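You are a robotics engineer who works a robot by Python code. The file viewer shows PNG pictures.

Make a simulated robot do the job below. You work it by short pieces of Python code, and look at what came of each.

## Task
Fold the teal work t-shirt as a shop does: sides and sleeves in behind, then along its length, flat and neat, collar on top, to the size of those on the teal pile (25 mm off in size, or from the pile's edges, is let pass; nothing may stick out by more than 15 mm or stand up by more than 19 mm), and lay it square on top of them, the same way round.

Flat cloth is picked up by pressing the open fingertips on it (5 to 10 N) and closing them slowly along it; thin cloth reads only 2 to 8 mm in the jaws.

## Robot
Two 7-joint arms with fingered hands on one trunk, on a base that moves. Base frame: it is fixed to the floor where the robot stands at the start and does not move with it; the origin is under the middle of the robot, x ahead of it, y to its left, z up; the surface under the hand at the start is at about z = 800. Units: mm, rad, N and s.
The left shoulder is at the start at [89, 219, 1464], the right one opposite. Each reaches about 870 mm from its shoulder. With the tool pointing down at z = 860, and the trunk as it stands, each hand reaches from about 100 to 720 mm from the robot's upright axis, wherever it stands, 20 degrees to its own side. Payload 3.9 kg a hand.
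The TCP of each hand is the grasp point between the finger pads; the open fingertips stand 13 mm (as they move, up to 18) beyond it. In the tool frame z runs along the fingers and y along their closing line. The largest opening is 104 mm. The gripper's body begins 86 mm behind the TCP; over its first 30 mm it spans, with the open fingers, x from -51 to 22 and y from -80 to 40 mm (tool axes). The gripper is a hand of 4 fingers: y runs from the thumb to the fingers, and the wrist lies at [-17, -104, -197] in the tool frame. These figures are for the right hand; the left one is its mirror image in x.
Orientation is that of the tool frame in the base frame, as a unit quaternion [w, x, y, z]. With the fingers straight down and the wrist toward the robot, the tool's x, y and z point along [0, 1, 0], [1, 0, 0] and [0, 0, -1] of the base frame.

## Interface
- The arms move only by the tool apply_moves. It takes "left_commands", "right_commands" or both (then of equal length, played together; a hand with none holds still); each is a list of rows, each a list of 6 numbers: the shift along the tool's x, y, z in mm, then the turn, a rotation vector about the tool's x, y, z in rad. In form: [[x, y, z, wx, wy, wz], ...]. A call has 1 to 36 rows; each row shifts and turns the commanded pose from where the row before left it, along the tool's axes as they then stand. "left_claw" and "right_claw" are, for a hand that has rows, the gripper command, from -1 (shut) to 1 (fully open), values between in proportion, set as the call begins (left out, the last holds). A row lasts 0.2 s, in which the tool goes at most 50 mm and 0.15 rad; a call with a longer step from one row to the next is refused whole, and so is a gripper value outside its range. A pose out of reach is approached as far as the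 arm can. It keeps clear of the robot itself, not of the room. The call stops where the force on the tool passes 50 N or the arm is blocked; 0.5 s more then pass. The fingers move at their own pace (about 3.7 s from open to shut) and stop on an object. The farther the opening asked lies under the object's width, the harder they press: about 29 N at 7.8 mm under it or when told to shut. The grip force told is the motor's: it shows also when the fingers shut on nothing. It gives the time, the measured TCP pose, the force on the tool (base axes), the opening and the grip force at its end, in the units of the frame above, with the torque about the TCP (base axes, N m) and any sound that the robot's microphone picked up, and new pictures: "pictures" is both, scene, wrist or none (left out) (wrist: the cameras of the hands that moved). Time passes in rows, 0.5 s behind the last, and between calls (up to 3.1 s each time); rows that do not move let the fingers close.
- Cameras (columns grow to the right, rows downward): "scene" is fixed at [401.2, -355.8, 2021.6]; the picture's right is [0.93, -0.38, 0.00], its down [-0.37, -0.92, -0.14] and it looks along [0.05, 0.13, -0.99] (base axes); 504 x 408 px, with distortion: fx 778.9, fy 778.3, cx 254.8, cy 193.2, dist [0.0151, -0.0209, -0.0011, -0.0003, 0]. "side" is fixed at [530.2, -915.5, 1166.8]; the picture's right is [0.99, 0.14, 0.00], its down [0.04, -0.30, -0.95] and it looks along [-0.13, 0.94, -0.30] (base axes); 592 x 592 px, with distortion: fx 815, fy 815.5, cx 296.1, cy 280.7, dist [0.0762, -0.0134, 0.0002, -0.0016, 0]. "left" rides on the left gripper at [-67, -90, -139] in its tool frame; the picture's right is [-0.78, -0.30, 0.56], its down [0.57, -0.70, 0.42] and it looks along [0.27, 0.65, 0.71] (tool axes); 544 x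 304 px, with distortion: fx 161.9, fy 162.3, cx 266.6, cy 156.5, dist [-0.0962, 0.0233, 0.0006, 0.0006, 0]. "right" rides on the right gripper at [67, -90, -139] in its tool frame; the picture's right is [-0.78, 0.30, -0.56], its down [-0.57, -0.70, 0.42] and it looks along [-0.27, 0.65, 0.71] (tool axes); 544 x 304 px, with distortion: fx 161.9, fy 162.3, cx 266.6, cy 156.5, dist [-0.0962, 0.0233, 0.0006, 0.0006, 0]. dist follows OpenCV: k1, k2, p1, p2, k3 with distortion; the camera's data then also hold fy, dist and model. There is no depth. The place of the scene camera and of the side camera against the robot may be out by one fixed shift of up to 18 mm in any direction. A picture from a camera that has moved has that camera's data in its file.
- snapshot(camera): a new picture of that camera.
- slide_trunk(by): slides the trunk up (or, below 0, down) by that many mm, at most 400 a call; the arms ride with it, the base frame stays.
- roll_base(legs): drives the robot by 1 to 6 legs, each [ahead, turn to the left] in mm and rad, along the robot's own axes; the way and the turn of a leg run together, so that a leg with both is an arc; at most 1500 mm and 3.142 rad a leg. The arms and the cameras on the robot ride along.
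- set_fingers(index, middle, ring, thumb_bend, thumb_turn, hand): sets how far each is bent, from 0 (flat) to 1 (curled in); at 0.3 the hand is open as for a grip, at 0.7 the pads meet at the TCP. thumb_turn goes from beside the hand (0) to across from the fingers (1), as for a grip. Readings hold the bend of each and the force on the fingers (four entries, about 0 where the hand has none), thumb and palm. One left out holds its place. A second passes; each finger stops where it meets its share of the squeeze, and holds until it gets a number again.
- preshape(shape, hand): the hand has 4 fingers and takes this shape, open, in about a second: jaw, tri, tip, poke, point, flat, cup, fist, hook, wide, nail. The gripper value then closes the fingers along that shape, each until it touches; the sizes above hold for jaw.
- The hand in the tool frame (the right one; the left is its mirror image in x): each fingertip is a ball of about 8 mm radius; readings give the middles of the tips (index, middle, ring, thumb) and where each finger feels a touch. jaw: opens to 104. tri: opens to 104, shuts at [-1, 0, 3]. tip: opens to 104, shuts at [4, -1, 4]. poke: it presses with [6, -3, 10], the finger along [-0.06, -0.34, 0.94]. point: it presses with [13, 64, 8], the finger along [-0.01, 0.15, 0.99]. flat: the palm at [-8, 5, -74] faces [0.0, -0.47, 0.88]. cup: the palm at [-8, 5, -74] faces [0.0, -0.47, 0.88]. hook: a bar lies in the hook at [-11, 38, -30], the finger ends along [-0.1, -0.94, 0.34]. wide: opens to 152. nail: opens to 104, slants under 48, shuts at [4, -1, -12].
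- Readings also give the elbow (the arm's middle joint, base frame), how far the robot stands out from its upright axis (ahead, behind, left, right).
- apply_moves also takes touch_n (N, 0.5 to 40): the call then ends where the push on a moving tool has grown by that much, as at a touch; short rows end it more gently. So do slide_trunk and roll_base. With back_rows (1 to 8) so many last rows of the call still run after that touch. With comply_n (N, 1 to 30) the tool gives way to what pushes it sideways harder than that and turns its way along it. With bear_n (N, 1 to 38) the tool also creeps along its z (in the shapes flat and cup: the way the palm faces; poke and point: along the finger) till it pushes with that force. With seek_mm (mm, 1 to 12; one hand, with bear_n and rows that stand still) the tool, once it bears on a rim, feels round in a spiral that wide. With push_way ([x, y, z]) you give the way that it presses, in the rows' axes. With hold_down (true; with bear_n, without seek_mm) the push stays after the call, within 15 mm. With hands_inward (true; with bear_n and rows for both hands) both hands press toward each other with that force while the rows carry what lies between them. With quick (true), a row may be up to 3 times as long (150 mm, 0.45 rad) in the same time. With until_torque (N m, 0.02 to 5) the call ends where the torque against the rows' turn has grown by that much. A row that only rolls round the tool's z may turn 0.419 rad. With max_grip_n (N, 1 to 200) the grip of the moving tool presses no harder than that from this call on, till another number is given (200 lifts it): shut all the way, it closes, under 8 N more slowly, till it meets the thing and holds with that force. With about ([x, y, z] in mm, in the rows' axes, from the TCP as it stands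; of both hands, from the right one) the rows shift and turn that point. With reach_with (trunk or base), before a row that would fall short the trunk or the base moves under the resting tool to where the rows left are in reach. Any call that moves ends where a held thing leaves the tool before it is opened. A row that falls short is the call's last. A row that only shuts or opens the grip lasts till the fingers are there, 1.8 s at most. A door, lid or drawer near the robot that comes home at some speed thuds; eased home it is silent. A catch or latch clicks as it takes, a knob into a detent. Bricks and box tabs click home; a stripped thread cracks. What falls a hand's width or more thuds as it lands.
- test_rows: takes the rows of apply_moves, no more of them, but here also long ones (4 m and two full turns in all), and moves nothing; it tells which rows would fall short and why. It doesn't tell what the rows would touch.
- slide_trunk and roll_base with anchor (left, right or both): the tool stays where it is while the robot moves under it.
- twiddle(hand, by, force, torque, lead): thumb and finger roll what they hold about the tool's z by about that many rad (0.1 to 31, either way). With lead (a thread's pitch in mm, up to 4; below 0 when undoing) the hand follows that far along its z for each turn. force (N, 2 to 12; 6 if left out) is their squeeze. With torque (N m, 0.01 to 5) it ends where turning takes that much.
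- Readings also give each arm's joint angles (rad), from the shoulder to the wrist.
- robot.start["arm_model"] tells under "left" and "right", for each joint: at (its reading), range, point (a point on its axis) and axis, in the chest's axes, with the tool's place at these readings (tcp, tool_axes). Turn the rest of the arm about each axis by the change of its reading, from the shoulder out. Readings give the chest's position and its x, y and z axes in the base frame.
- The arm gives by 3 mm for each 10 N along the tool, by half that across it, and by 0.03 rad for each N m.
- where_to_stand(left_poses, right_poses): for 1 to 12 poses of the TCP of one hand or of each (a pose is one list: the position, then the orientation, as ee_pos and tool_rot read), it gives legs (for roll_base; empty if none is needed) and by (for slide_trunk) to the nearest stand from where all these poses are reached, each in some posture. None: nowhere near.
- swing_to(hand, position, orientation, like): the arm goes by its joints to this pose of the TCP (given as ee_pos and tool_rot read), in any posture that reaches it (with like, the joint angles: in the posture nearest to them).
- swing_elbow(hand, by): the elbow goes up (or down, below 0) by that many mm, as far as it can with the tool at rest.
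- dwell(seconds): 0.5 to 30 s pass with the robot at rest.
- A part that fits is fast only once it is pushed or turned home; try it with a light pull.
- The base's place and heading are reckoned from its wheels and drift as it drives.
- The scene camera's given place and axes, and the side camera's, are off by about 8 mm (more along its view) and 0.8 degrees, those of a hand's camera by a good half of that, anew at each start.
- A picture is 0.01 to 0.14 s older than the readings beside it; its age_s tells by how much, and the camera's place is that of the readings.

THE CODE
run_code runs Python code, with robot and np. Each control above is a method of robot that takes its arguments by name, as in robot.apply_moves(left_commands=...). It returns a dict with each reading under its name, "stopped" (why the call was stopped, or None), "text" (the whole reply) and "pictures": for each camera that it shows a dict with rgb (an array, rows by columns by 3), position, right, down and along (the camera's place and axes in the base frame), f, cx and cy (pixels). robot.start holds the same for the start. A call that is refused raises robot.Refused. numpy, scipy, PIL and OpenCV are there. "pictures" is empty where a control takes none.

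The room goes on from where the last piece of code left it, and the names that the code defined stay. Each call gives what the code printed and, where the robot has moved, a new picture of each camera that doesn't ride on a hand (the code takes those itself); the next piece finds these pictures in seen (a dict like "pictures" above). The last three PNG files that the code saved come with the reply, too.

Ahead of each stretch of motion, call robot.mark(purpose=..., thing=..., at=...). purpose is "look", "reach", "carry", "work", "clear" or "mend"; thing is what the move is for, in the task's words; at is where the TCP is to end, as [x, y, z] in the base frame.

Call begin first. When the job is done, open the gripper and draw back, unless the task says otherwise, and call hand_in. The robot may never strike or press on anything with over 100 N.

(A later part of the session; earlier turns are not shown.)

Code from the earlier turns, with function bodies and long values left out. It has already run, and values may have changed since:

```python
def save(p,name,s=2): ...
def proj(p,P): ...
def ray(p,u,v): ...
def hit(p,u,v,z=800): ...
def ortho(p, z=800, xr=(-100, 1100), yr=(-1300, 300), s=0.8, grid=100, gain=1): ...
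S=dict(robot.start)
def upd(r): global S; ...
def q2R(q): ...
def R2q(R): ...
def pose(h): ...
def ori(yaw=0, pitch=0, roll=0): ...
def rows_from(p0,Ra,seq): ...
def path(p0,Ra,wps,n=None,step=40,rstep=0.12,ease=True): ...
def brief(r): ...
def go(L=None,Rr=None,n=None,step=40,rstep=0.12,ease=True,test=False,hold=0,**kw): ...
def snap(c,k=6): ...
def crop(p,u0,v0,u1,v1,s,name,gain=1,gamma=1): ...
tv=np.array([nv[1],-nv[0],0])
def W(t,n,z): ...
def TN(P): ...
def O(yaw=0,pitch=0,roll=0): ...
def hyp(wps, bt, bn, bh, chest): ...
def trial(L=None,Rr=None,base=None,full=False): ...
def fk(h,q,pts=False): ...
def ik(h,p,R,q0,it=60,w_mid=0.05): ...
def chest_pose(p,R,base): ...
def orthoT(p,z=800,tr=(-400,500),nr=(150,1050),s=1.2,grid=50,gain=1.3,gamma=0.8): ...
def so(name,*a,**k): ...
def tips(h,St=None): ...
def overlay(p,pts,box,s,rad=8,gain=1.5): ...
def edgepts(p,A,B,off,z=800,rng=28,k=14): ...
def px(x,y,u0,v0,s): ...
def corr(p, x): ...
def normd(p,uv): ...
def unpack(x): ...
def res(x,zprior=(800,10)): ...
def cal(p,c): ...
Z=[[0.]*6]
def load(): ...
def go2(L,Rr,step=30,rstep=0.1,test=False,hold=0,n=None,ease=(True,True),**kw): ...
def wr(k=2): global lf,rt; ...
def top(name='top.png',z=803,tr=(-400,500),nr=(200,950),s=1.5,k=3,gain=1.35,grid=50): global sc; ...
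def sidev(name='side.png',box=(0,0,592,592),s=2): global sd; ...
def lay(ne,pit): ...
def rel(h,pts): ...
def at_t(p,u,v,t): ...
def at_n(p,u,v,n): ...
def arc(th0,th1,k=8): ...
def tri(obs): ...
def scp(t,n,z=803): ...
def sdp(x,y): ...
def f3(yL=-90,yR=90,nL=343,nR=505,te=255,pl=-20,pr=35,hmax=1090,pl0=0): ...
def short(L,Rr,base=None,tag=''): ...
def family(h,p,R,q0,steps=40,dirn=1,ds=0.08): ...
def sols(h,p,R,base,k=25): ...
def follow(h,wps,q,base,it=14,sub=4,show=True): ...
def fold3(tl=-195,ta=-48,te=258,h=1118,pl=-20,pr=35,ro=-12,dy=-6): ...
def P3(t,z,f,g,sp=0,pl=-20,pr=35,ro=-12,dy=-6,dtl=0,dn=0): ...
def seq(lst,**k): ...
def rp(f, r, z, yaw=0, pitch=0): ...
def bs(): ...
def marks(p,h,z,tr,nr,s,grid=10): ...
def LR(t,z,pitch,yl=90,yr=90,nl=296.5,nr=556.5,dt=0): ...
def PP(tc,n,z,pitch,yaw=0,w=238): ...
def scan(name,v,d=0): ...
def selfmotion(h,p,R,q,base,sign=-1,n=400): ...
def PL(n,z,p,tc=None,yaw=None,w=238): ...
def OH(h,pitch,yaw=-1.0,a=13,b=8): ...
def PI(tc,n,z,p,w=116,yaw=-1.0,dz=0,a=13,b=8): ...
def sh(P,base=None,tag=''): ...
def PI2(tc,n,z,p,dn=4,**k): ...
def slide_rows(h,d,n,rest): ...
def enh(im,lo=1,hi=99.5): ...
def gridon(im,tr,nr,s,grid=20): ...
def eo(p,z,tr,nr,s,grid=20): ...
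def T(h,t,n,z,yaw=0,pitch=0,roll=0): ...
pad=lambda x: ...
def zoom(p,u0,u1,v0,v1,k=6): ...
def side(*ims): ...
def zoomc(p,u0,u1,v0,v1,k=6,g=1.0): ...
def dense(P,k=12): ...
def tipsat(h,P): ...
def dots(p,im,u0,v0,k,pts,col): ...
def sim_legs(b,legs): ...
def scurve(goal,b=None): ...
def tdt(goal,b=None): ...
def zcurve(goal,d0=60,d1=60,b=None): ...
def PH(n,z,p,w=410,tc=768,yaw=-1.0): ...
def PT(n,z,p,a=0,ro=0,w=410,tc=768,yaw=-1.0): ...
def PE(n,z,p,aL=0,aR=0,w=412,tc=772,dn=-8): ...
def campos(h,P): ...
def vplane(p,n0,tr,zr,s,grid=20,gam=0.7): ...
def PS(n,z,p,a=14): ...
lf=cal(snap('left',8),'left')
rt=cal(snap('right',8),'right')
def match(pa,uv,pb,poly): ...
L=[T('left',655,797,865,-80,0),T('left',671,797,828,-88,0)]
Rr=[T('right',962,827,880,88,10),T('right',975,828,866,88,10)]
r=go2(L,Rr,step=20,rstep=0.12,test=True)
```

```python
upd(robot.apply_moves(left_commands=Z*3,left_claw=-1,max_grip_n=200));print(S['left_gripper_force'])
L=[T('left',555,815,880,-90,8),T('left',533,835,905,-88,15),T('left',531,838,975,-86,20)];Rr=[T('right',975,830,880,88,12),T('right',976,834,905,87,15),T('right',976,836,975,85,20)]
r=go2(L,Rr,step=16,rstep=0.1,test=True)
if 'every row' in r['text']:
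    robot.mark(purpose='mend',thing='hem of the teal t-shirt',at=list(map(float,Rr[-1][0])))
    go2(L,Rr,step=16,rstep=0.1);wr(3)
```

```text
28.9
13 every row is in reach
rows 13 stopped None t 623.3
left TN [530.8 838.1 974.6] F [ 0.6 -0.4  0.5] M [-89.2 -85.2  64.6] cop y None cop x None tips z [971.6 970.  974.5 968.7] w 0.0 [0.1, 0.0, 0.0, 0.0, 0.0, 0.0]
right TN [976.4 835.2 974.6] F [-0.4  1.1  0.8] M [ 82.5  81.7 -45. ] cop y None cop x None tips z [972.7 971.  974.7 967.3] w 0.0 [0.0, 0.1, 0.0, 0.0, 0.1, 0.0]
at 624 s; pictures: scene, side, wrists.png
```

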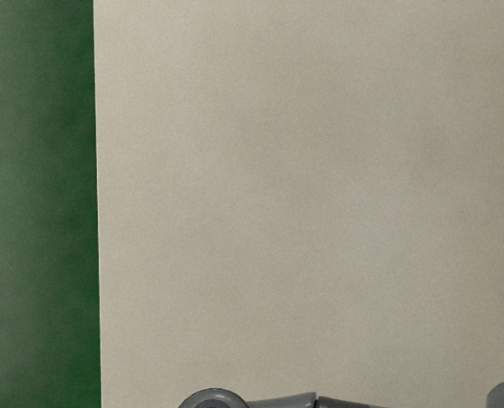

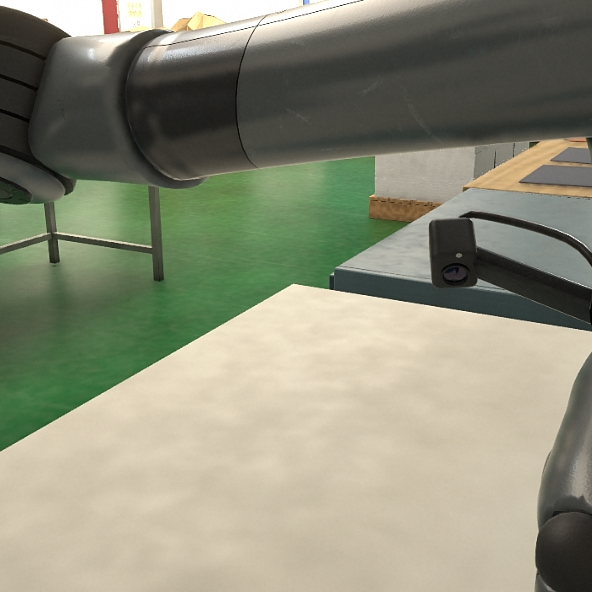

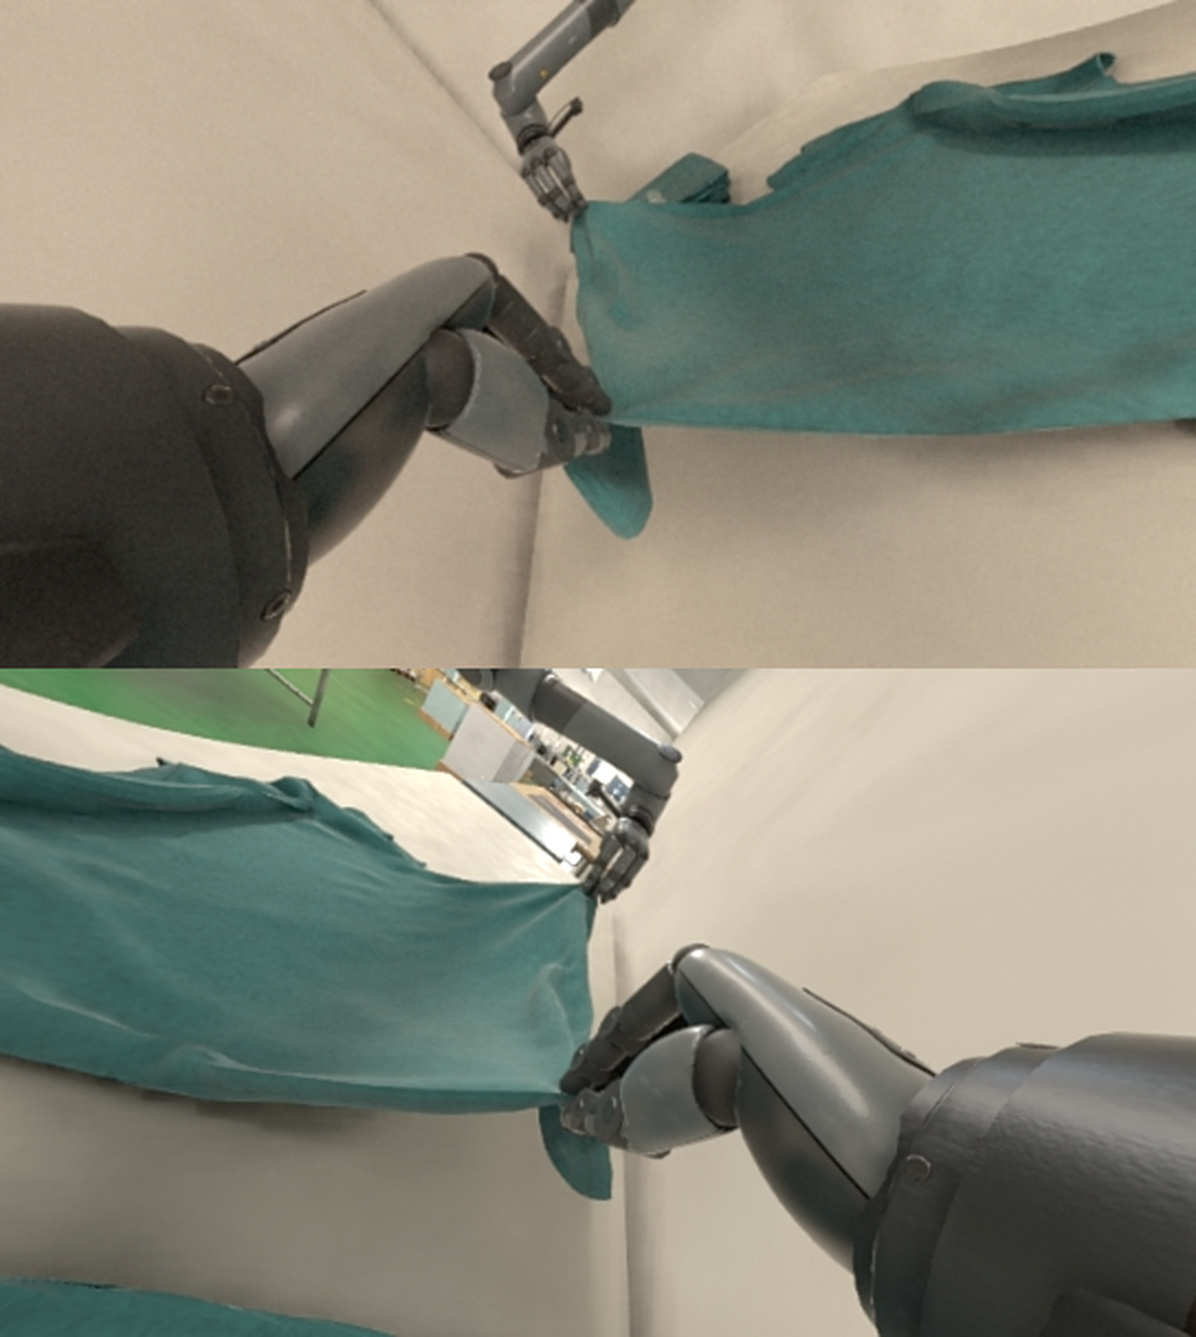

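```python
lf=cal(snap('left',6),'left');rt=cal(snap('right',6),'right')
print(TN(lf['position']),TN(rt['position']))
save(side(eo(lf,806,(420,1100),(250,750),1.15,50),eo(rt,806,(420,1100),(250,750),1.15,50)),'o.png',1)
save(side(zoomc(lf,230,330,70,260,5,0.8),zoomc(rt,215,315,80,260,5,0.8)),'a.png',1)
```

```text
[ 402.4  762.1 1077.1] [1102.3  754.4 1080.7]
at 624 s; pictures: o.png, a.png
```

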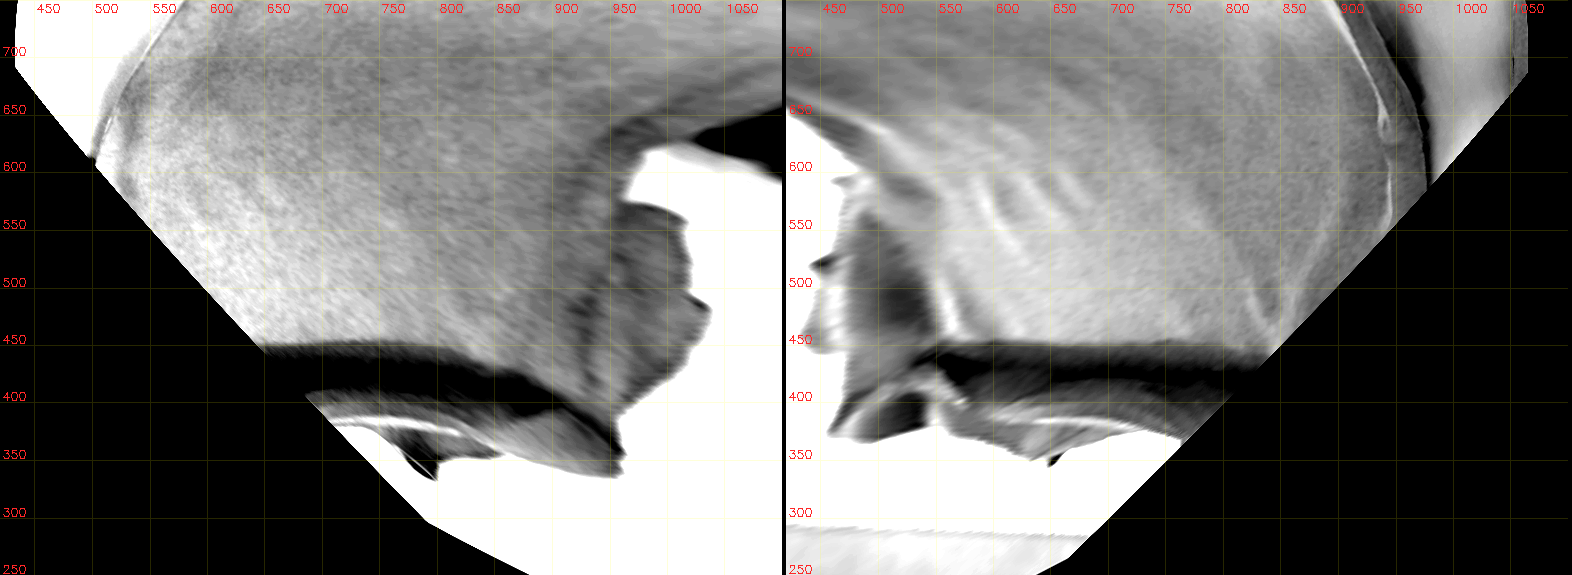

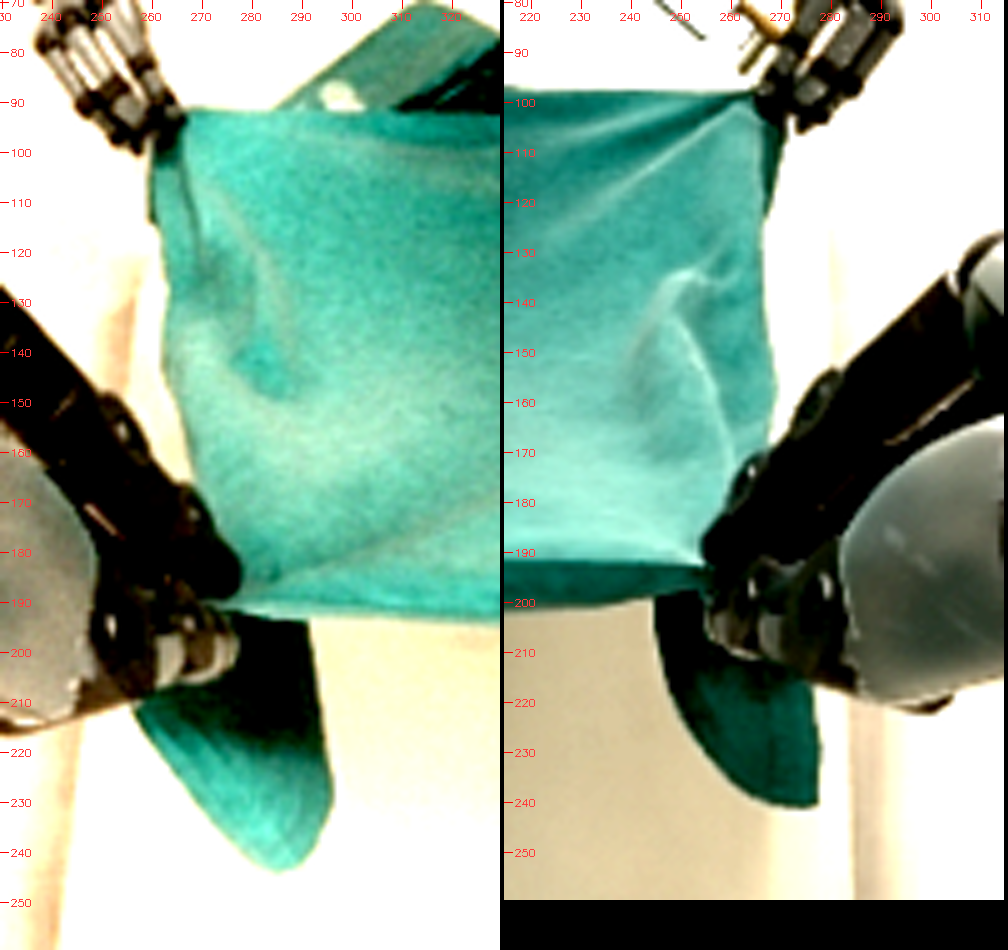

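```python
def hit_t(p,u,v,t):
    d=ray(p,u,v);k=(t-TN(p['position'])[0])/(d@tv);return TN(p['position']+k*d)
for t in(510,530,560): print('L',hit_t(lf,286,244,t),hit_t(lf,257,211,t))
for t in(1000,975,945): print('R',hit_t(rt,277,241,t),hit_t(rt,246,205,t))
for uv in[(260,113),(263,130),(266,160)]: print([hit_t(lf,*uv,t) for t in(975,850,750,650)])
for uv in[(268,118),(267,130),(269,157)]: print([hit_t(rt,*uv,t) for t in(531,650,750,850)])
```

```text
L [510.  870.6 891.2] [510.  853.8 970.1]
L [530.  890.8 856.6] [530.  870.9 950.2]
L [560.  921.  804.8] [560.  896.5 920.4]
R [1000.   880.9  938.6] [1000.   814.7  970. ]
R [975.  911.8 903.8] [975.  829.4 943. ]
R [945.  948.8 862.2] [945.  847.1 910.5]
[array([975. , 883. , 923.9]), array([850. , 856.6, 957.3]), array([750. , 835.5, 984.1]), array([ 650. ,  814.4, 1010.8])]
[array([975. , 917. , 864.6]), array([850. , 883.2, 911. ]), array([750. , 856.1, 948.1]), array([650. , 829.1, 985.2])]
[array([975. , 995.9, 746.9]), array([850. , 944.8, 818.9]), array([750. , 904. , 876.6]), array([650. , 863.2, 934.3])]
[array([531. , 881.9, 913.3]), array([650. , 855.4, 948.2]), array([750. , 833. , 977.5]), array([ 850. ,  810.7, 1006.8])]
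[array([531. , 908.9, 873.4]), array([650. , 876.7, 916.6]), array([750. , 849.7, 952.9]), array([850. , 822.6, 989.2])]
[array([531. , 992.8, 781.5]), array([650. , 943.2, 843.8]), array([750. , 901.4, 896.2]), array([850. , 859.7, 948.6])]
at 624 s; pictures: none, as the robot has not moved
```

```python
def PH(n,z,p=20,w=447): return T('left',753.5-w/2,n+1,z,-87,p),T('right',753.5+w/2,n-1,z,86,p)
P=[PH(852,935),PH(848,905),PH(835,878)]
r=go2([p[0] for p in P],[p[1] for p in P],step=14,rstep=0.08,test=True)
if 'every row' in r['text']:
    go2([p[0] for p in P],[p[1] for p in P],step=14,rstep=0.08);wr(3)
    save(side(eo(lf,804,(450,1050),(560,1050),1.3,50),eo(rt,804,(450,1050),(560,1050),1.3,50)),'o.png',1)
```

```text
10 every row is in reach
rows 10 stopped None t 626.5
left TN [530.2 836.5 878.4] F [ 0.9 -0.4 -0.2] M [-70.6 -93.7  71.8] cop y None cop x None tips z [875.4 873.8 878.3 872.4] w 0.0 [0.0, 0.0, 0.1, 0.0, 0.1, 0.0]
right TN [976.7 834.4 878.1] F [-0.5  0.9  0.4] M [ 67.4 102.3 -47.7] cop y None cop x None tips z [876.2 874.5 878.1 872.1] w 0.0 [0.0, 0.0, 0.0, 0.0, 0.1, 0.0]
at 627 s; pictures: scene, side, wrists.png, o.png
```

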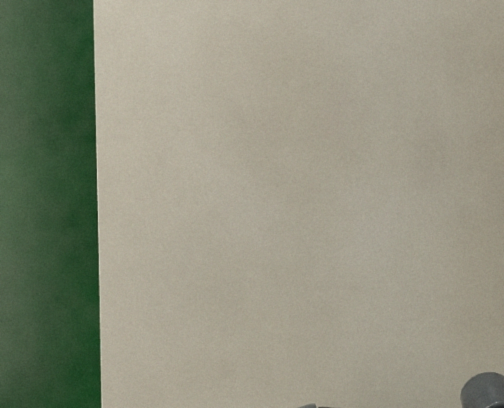

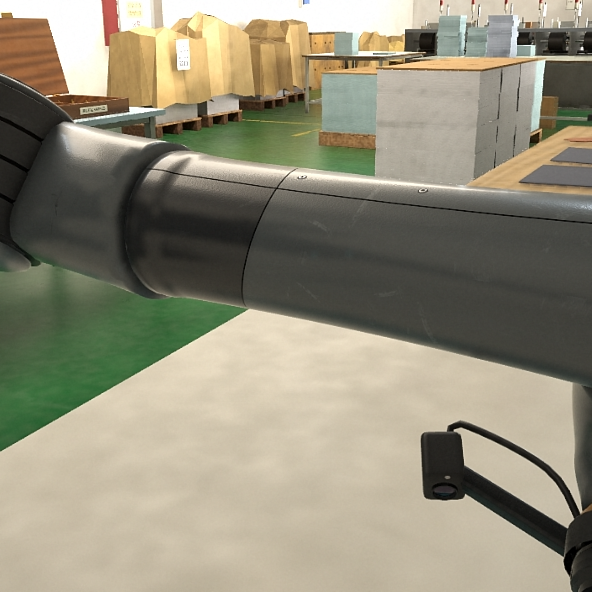

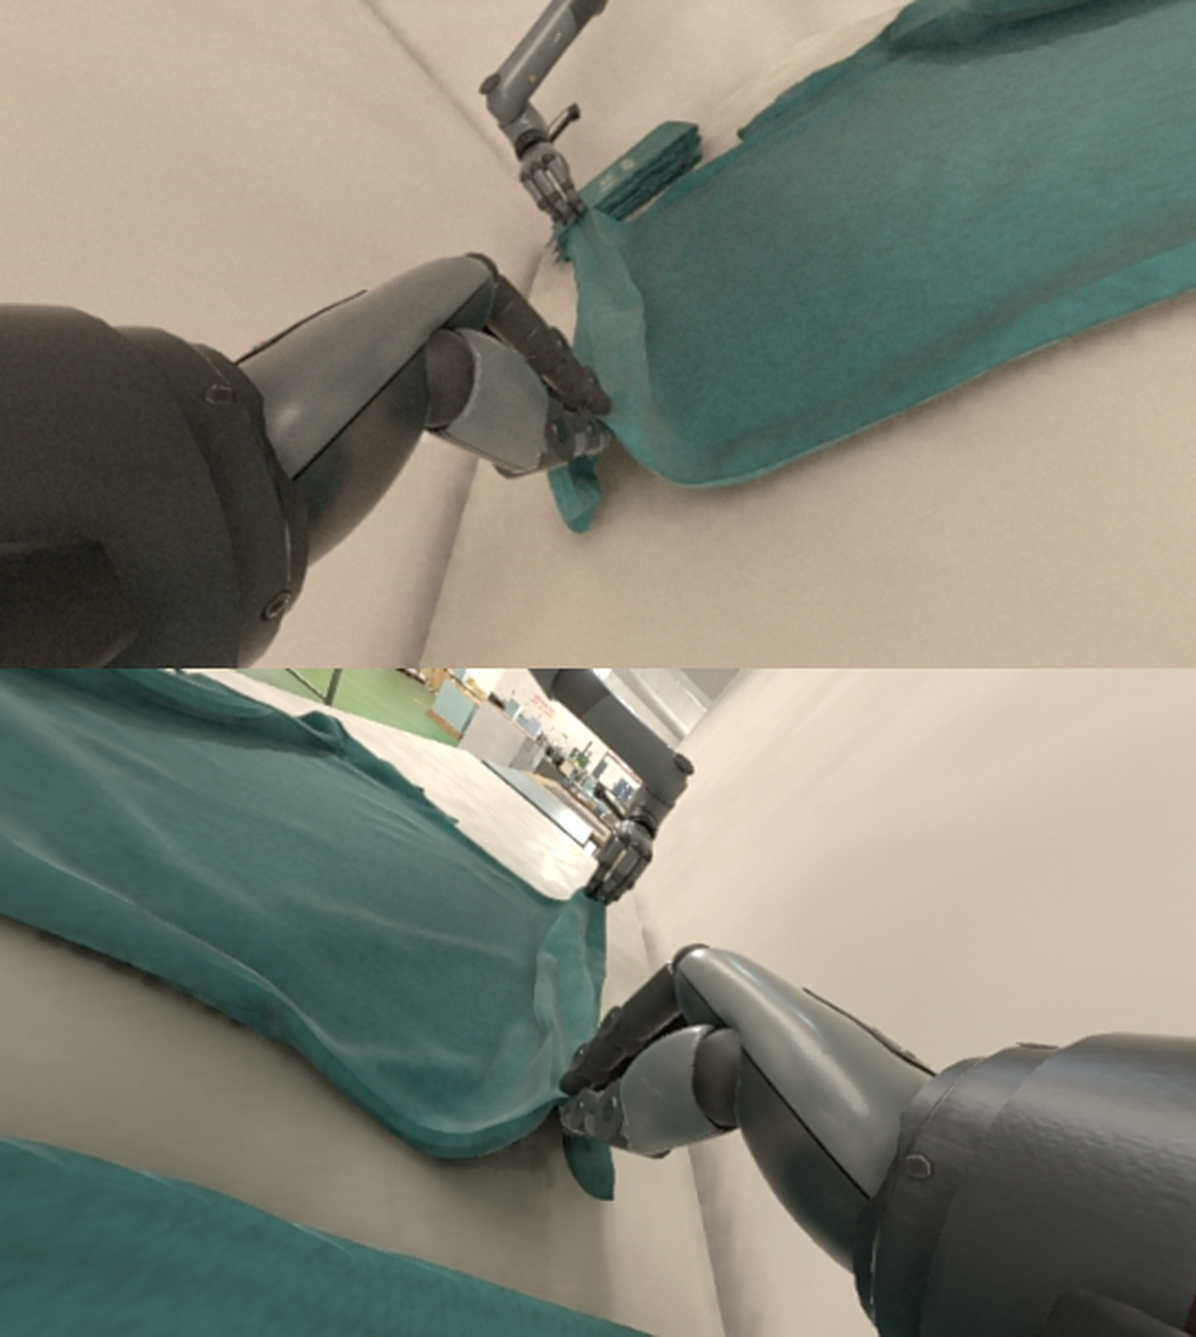

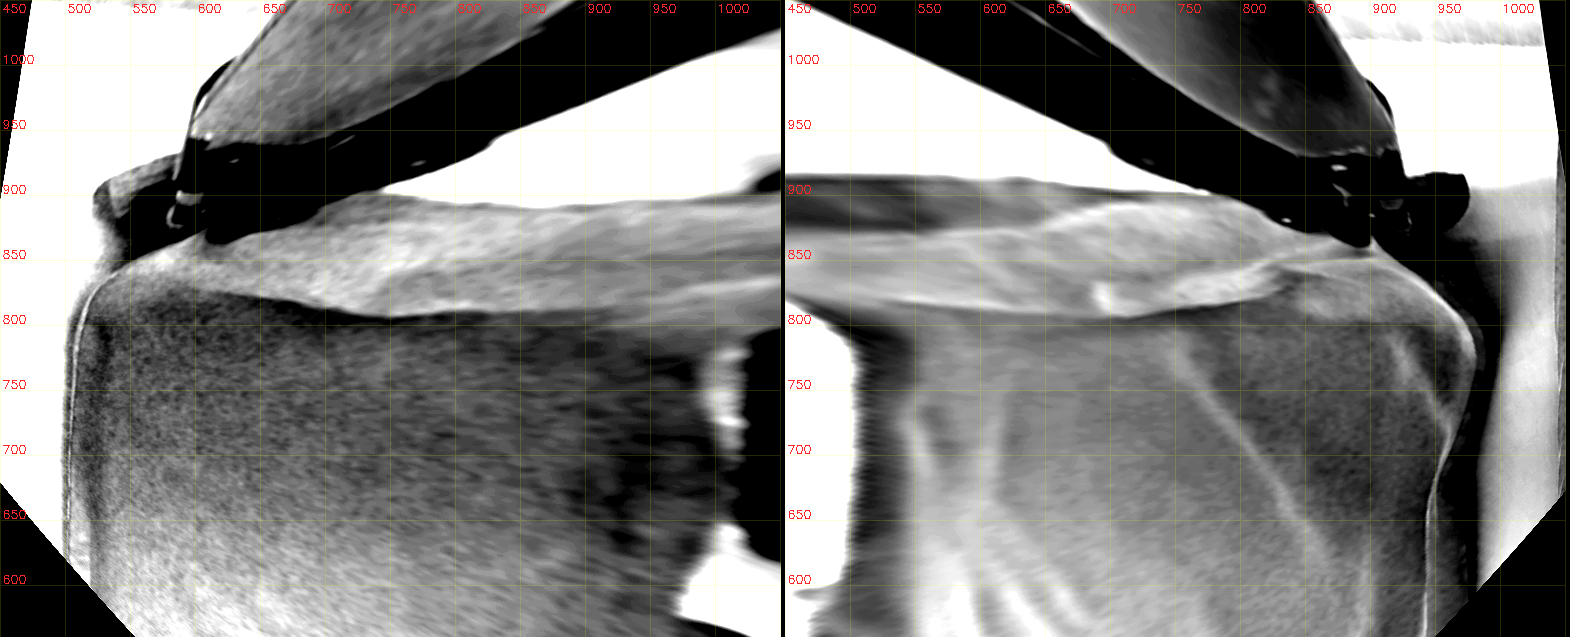

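```python
P=[PH(805,858,16),PH(772,838,10)]
r=go2([p[0] for p in P],[p[1] for p in P],step=14,rstep=0.08,test=True)
if 'every row' in r['text']:
    go2([p[0] for p in P],[p[1] for p in P],step=14,rstep=0.08);wr(3)
    save(side(eo(lf,804,(450,1050),(620,1000),1.3,50),eo(rt,804,(450,1050),(620,1000),1.3,50)),'o.png',1)
```

```text
8 every row is in reach
rows 8 stopped None t 629.2
left TN [530.2 772.6 838.1] F [ 0.9 -0.2 -0.1] M [-61.  -76.5  57.6] cop y None cop x None tips z [834.9 832.8 837.6 834. ] w 0.0 [0.1, 0.0, 0.0, 0.0, 0.0, 0.0]
right TN [977.3 770.2 838.7] F [-0.2  1.   0.2] M [ 92.2  44.1 -43. ] cop y None cop x None tips z [835.7 833.8 838.3 833.9] w 0.0 [0.1, 0.0, 0.1, 0.0, 0.0, 0.0]
at 630 s; pictures: scene, side, wrists.png, o.png
```

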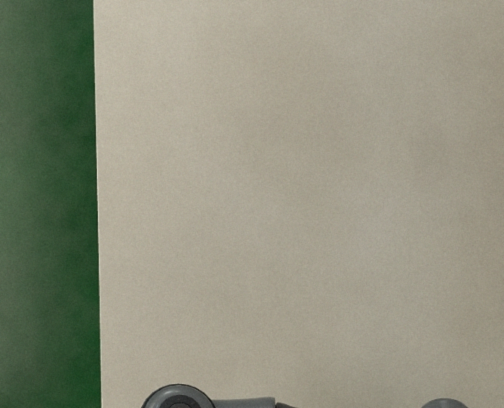

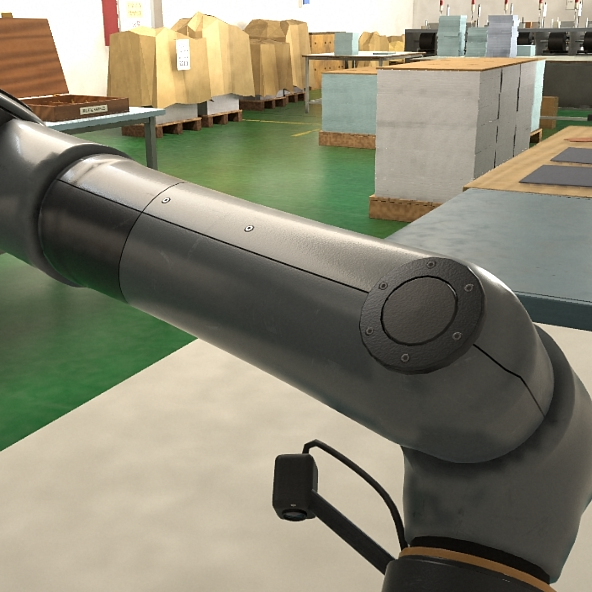

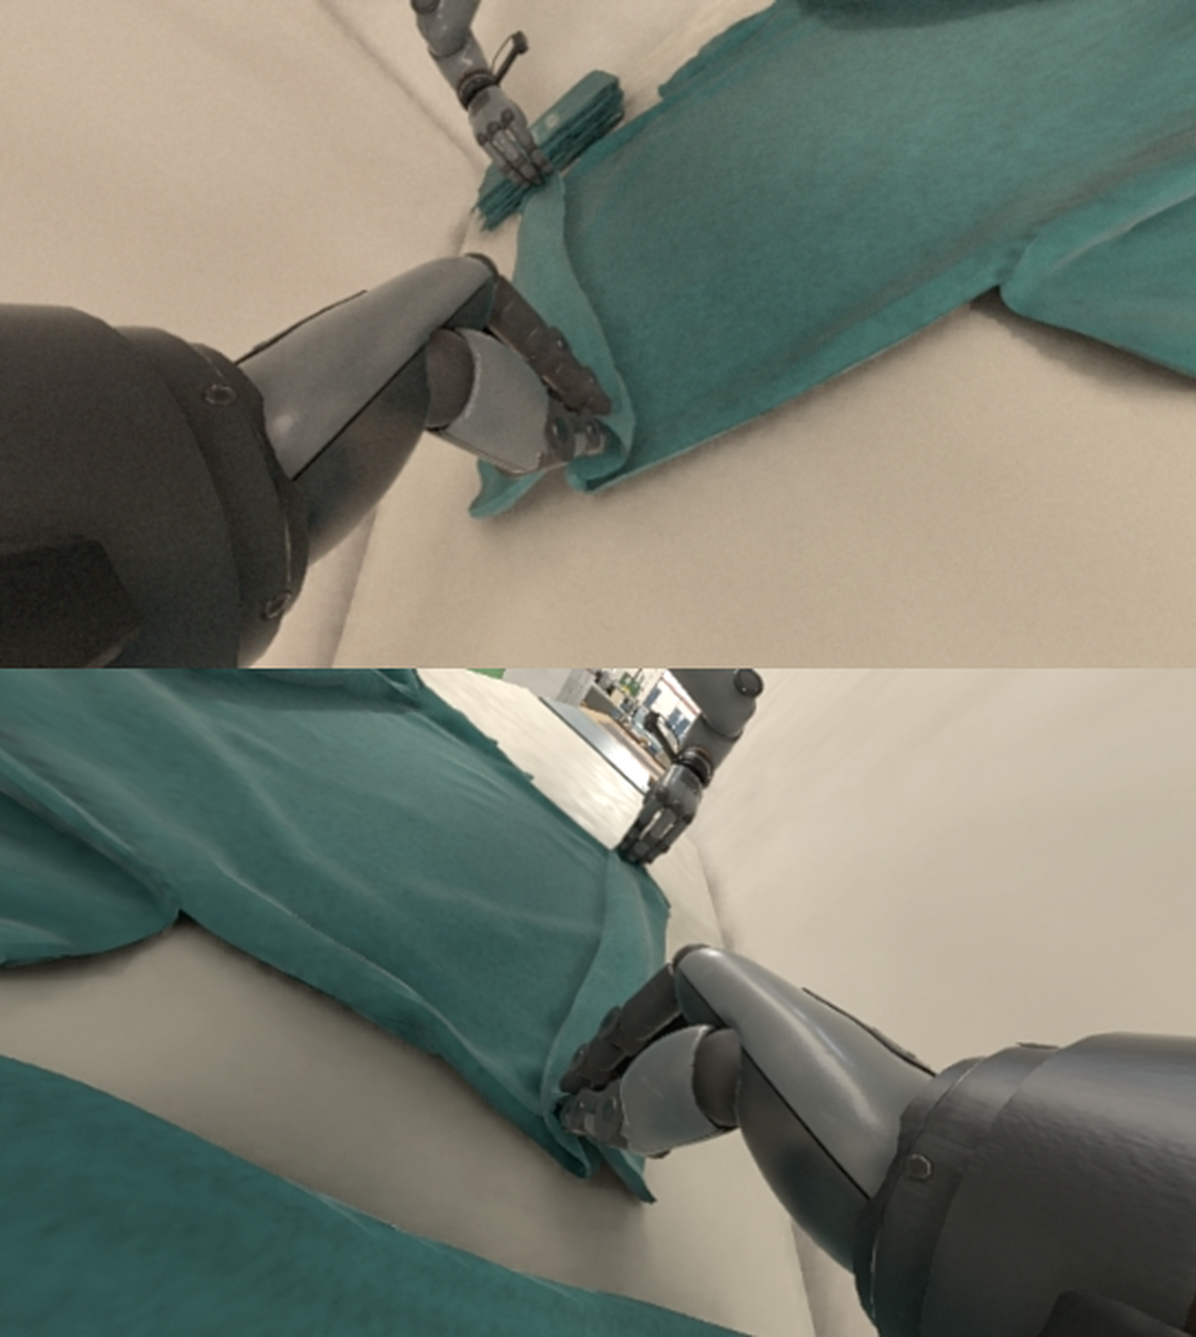

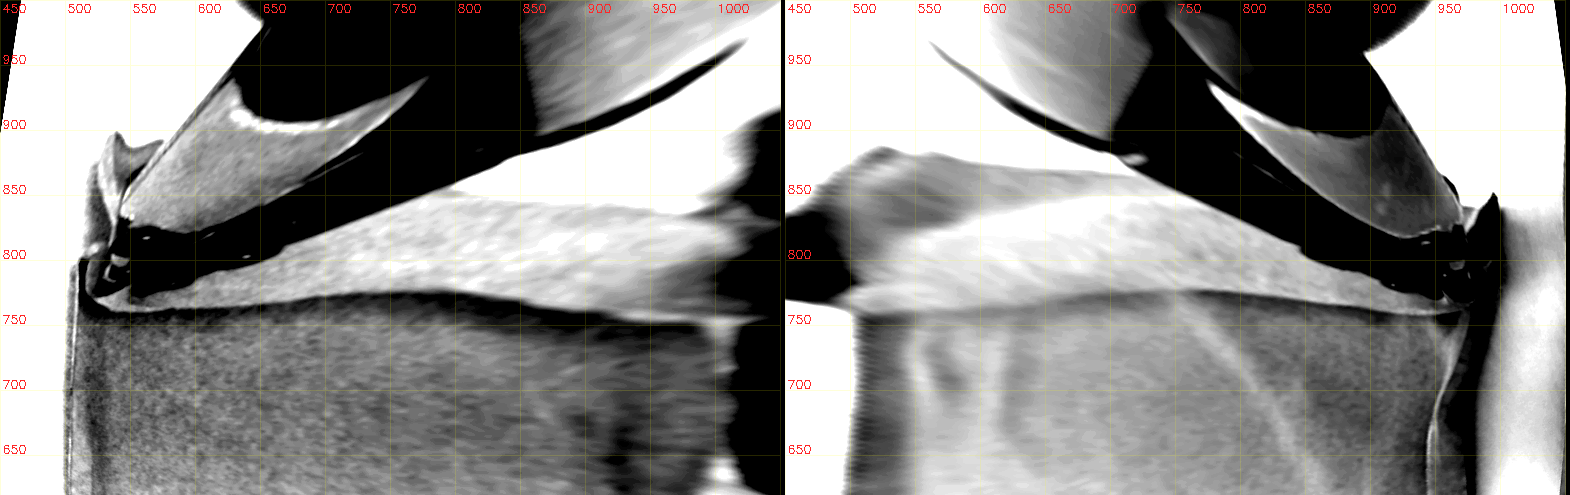

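```python
P=[PH(776,826,6,450),PH(800,821,4,452),PH(822,821,4,452)]
r=go2([p[0] for p in P],[p[1] for p in P],step=10,rstep=0.08,test=True)
if 'every row' in r['text']:
    go2([p[0] for p in P],[p[1] for p in P],step=10,rstep=0.08);wr(3)
    save(side(eo(lf,804,(450,1050),(620,1000),1.3,50),eo(rt,804,(450,1050),(620,1000),1.3,50)),'o.png',1)
```

```text
9 every row is in reach
rows 9 stopped None t 632.2
left TN [527.4 822.3 822.2] F [-0.3  0.  -1.6] M [-92.9 -67.3  15.6] cop y 57.9 cop x -42.0 tips z [817.9 816.6 821.5 819.3] w 0.0 [0.0, 0.0, 0.0, 0.0, 0.1, 0.1]
right TN [979.8 821.2 820.9] F [ 0.5  0.8 -0.4] M [ 31.5  -2.1 -10.1] cop y None cop x None tips z [817.3 815.4 820.4 816.8] w 0.0 [0.0, 0.0, 0.0, 0.1, 0.0, 0.0]
at 632 s; pictures: scene, side, wrists.png, o.png
```

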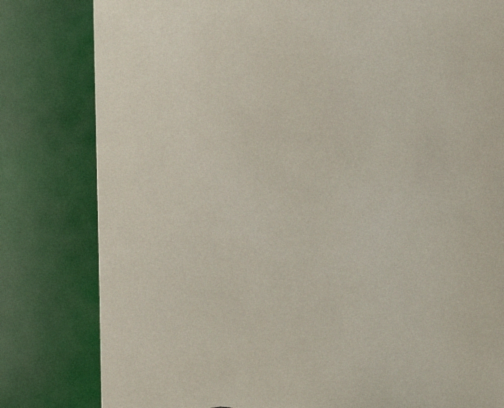

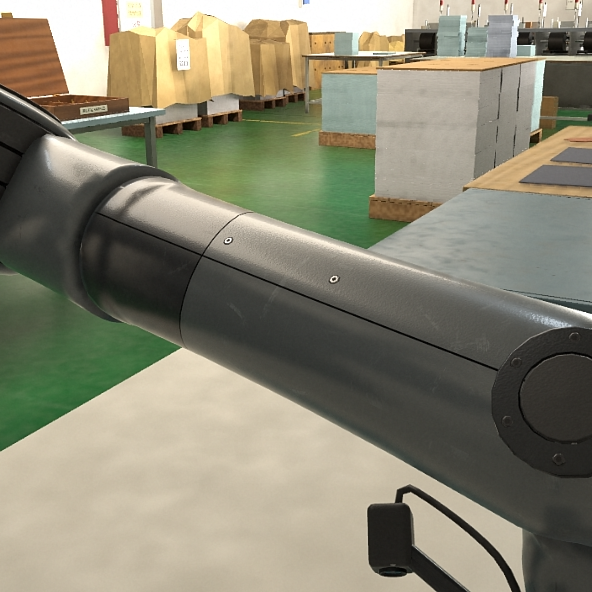

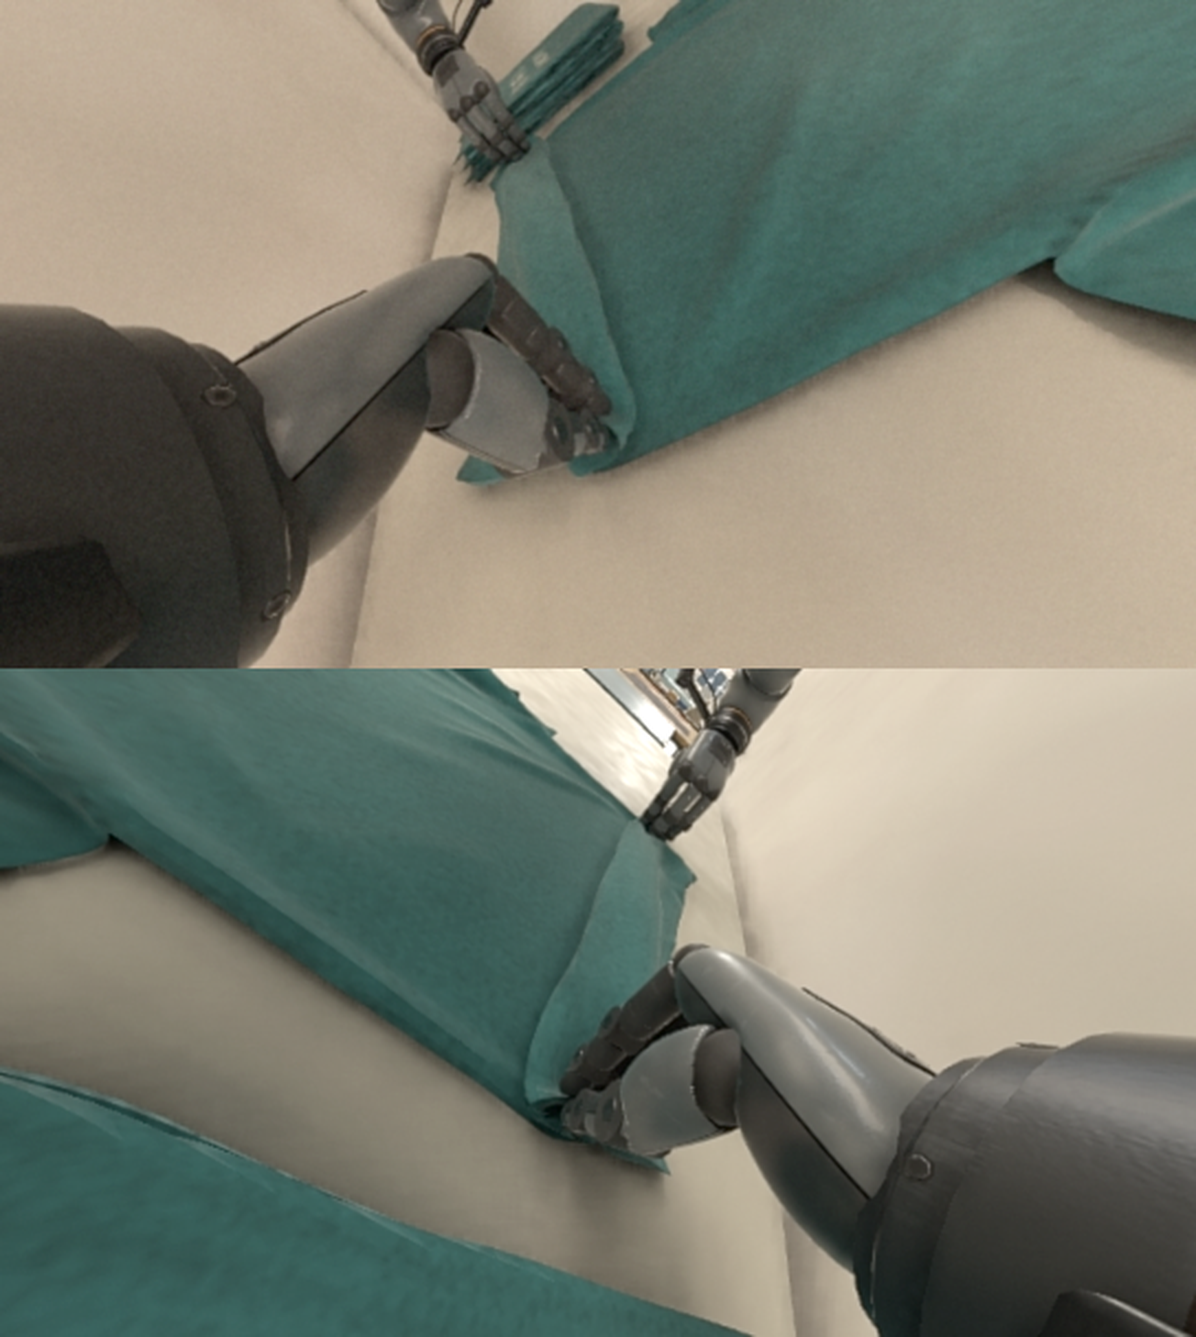

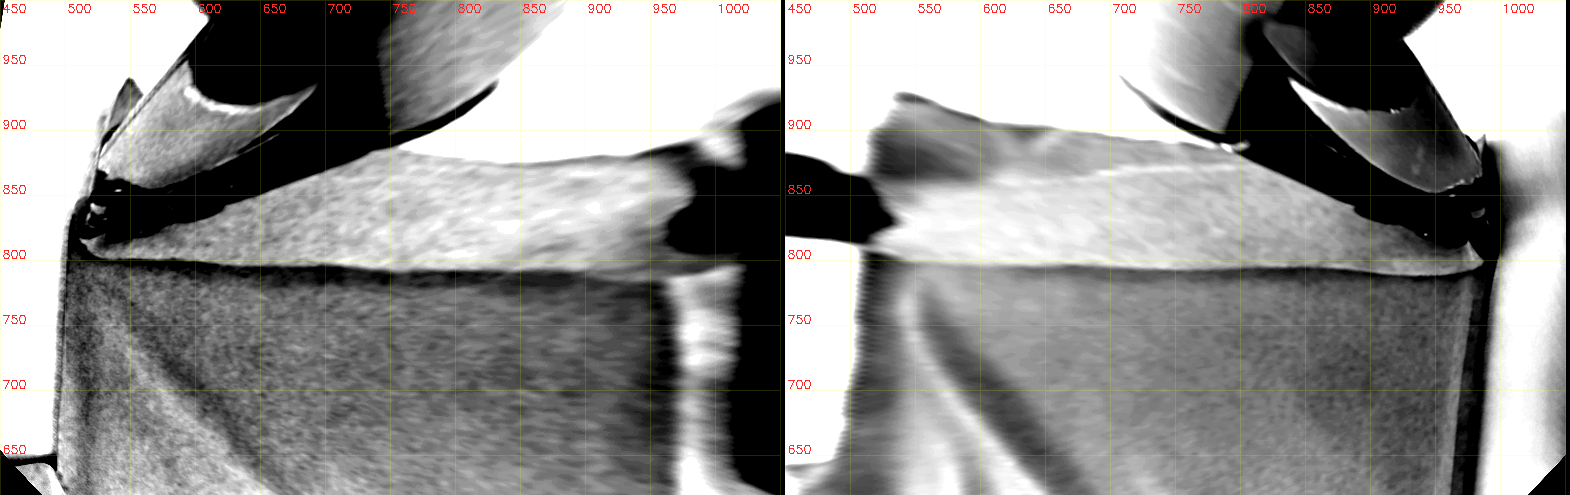

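```python
L=[T('left',520,826,860,-87,4),T('left',520,900,945,-75,-3)];Rr=[T('right',983,825,865,86,4),T('right',990,880,945,75,-3)]
r=go2(L,Rr,step=25,rstep=0.1,test=True)
if 'every row' in r['text']:
    robot.mark(purpose='clear',thing='side edges of the teal t-shirt',at=list(map(float,Rr[-1][0])))
    upd(robot.apply_moves(left_commands=slide_rows('left',W(0,0,8),5,0),right_commands=slide_rows('right',W(0,0,9),5,0),left_claw=-0.3,right_claw=-0.3))
    go2(L,Rr,step=25,rstep=0.1,left_claw=-0.1,right_claw=-0.1);wr(4)
    save(side(eo(lf,804,(450,1050),(600,1040),1.3,50),eo(rt,804,(450,1050),(600,1040),1.3,50)),'o.png',1)
```

```text
9 every row is in reach
rows 8 stopped None t 635.8
left TN [519.9 900.4 945.2] F [ 0.8 -0.5 -0.1] M [-97.9 -88.9  55.7] cop y None cop x None tips z [940.  938.4 943.2 944.7] w 44.5 [0.0, 0.0, 0.0, 0.0, 0.0, 0.0]
right TN [990.6 879.2 945. ] F [0.3 0.9 0.2] M [107.7 -37.8  -8.4] cop y None cop x None tips z [938.9 939.8 943.8 944.4] w 46.5 [0.0, 0.0, 0.1, 0.0, 0.0, 0.0]
at 636 s; pictures: scene, side, wrists.png, o.png
```

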